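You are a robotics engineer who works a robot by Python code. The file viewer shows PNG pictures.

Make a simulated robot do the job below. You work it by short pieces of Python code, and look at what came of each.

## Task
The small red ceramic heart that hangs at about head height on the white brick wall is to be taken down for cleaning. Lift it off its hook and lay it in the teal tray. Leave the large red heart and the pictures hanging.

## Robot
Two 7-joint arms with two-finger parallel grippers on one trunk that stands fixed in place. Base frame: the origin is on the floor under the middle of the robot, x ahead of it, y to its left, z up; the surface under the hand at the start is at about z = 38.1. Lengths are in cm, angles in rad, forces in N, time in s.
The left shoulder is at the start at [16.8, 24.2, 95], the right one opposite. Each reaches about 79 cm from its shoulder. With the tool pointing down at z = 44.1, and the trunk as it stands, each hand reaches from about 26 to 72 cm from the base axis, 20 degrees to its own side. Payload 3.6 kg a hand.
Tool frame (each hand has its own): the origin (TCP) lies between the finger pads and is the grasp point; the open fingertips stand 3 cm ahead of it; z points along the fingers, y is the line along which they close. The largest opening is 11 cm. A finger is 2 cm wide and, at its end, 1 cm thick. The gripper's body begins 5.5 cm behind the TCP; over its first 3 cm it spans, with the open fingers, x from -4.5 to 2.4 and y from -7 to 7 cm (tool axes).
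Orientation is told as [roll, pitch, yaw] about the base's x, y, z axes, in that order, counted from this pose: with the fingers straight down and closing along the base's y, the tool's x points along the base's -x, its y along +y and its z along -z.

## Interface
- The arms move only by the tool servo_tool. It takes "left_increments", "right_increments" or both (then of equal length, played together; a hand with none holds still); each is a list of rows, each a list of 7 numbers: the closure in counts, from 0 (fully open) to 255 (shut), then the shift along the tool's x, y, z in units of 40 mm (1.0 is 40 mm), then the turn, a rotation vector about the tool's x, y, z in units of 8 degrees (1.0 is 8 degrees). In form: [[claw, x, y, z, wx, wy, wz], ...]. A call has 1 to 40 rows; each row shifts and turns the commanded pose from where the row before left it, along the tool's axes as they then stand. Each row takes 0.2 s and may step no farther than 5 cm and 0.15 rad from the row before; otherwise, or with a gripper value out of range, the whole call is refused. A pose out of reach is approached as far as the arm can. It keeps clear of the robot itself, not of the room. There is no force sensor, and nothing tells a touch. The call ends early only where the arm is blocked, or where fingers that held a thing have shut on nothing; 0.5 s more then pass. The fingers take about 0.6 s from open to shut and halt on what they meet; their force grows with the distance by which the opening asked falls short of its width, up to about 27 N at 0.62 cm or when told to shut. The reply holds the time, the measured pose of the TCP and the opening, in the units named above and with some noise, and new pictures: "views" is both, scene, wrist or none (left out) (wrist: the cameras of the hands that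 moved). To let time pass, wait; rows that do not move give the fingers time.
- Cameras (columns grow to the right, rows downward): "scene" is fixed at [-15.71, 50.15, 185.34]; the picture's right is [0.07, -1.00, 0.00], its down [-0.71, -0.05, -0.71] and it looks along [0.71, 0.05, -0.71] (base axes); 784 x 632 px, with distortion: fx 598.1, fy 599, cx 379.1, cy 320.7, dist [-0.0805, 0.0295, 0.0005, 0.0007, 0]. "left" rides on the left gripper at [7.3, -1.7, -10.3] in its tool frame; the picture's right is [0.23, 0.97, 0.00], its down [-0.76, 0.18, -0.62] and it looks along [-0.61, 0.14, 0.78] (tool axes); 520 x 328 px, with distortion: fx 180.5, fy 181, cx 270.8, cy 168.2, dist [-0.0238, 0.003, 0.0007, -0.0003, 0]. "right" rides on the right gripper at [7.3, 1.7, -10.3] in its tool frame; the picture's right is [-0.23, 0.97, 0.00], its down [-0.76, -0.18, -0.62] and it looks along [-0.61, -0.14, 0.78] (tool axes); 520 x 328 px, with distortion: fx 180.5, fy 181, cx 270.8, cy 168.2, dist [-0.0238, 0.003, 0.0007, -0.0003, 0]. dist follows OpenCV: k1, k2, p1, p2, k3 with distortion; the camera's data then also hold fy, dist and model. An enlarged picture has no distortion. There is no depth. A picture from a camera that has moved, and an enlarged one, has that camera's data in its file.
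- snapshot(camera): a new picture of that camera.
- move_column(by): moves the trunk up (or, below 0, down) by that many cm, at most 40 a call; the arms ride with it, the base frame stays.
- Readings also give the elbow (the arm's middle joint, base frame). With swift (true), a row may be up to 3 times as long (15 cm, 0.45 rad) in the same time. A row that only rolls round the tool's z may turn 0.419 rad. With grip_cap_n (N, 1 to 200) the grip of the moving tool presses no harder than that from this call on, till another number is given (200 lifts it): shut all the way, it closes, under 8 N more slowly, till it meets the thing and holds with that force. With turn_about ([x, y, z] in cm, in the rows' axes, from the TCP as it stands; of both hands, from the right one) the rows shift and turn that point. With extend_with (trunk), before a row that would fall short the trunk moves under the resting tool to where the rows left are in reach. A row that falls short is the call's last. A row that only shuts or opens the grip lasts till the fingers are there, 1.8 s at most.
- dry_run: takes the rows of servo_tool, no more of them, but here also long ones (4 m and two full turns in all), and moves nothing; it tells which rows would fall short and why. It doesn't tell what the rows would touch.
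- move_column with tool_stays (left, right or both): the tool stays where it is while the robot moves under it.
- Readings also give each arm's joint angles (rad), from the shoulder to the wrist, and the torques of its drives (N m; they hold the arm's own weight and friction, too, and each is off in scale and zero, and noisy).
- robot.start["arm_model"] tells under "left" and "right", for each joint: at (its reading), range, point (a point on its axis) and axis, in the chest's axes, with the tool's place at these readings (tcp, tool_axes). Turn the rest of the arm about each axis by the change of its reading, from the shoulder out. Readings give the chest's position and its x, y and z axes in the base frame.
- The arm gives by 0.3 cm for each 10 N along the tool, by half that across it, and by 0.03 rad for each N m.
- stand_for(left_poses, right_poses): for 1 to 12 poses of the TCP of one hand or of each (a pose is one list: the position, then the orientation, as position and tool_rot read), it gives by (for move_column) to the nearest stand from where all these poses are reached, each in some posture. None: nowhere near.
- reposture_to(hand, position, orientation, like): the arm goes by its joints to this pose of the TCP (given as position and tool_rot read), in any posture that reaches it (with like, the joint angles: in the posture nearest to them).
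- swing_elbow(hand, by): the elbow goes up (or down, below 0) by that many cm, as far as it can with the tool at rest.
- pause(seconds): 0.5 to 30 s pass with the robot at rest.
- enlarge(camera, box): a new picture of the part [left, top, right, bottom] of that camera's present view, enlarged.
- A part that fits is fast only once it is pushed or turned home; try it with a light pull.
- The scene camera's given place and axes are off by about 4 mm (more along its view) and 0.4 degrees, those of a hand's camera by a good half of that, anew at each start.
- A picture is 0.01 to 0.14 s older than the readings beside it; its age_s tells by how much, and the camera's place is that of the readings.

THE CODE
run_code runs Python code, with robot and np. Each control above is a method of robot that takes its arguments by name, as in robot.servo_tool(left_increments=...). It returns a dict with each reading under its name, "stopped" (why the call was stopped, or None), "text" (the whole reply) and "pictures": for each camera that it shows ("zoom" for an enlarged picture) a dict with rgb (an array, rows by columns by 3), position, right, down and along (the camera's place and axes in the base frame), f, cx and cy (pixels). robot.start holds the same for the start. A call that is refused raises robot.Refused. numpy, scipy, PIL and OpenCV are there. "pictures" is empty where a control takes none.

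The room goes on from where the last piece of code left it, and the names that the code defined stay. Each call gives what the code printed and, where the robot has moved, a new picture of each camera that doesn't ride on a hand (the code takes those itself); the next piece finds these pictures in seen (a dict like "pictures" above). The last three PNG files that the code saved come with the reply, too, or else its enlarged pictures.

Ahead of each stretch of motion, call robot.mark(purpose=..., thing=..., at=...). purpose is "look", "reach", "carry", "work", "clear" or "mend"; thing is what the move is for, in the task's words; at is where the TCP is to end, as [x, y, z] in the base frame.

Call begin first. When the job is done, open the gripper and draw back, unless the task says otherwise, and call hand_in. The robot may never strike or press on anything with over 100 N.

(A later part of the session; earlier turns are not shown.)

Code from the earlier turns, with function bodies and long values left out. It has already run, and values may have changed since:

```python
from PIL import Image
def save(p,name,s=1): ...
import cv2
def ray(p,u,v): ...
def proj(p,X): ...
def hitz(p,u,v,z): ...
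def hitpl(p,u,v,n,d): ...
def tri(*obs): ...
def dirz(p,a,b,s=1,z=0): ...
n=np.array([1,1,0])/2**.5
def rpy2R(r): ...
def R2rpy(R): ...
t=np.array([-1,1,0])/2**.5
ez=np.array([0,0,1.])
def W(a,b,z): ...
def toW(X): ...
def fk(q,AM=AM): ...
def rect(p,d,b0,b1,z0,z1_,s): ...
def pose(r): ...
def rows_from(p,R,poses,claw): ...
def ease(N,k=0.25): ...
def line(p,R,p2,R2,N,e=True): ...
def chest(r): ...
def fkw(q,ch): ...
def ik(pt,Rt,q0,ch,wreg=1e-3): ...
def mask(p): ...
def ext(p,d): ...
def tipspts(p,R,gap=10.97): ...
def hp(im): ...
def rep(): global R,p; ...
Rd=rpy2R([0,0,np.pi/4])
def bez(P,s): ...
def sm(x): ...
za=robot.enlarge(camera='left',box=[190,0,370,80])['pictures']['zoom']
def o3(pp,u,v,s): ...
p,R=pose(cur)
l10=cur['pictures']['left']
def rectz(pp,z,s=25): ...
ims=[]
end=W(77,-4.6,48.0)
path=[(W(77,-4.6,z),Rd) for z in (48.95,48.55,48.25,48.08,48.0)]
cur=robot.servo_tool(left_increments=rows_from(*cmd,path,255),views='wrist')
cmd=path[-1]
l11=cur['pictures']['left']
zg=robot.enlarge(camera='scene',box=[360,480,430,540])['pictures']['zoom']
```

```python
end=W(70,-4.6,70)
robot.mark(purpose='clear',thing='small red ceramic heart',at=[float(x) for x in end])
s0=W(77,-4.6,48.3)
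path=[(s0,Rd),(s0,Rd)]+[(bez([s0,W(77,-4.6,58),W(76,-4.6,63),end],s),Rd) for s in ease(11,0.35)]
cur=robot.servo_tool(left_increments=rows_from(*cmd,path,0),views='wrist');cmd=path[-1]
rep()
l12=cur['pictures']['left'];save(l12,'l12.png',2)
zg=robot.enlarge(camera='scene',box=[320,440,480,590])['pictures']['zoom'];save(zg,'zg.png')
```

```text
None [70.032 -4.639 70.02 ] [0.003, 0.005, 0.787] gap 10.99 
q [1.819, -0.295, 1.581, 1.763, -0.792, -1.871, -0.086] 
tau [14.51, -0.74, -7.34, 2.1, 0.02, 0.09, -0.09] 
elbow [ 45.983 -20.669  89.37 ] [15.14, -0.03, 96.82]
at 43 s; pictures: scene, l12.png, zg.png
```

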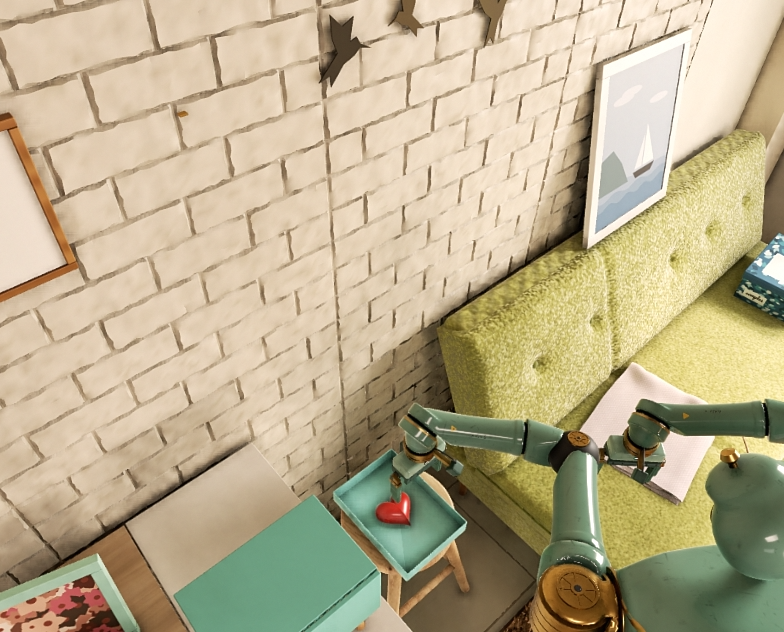

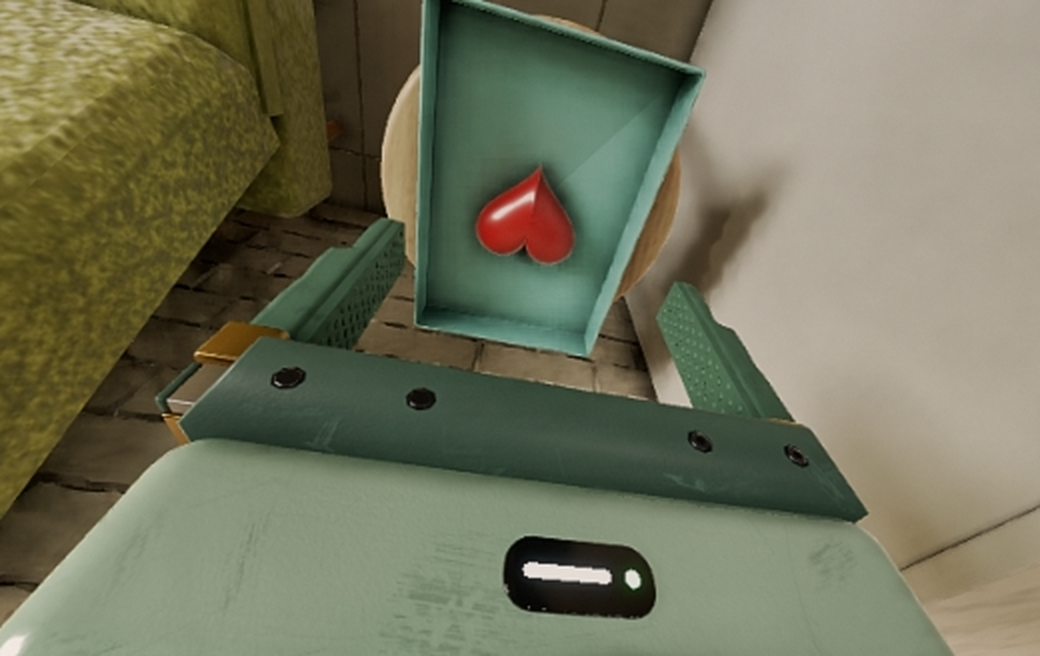

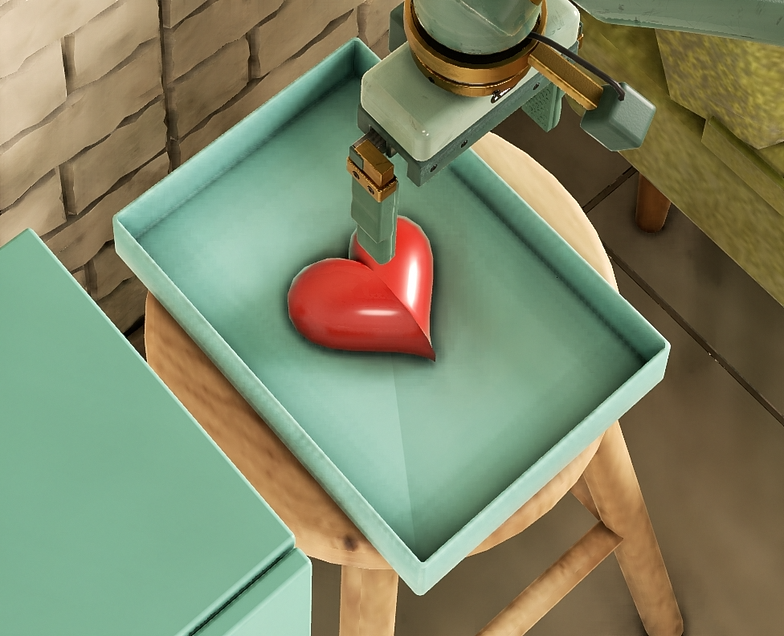

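Request:
hand_in()

```text
Handed in.
```

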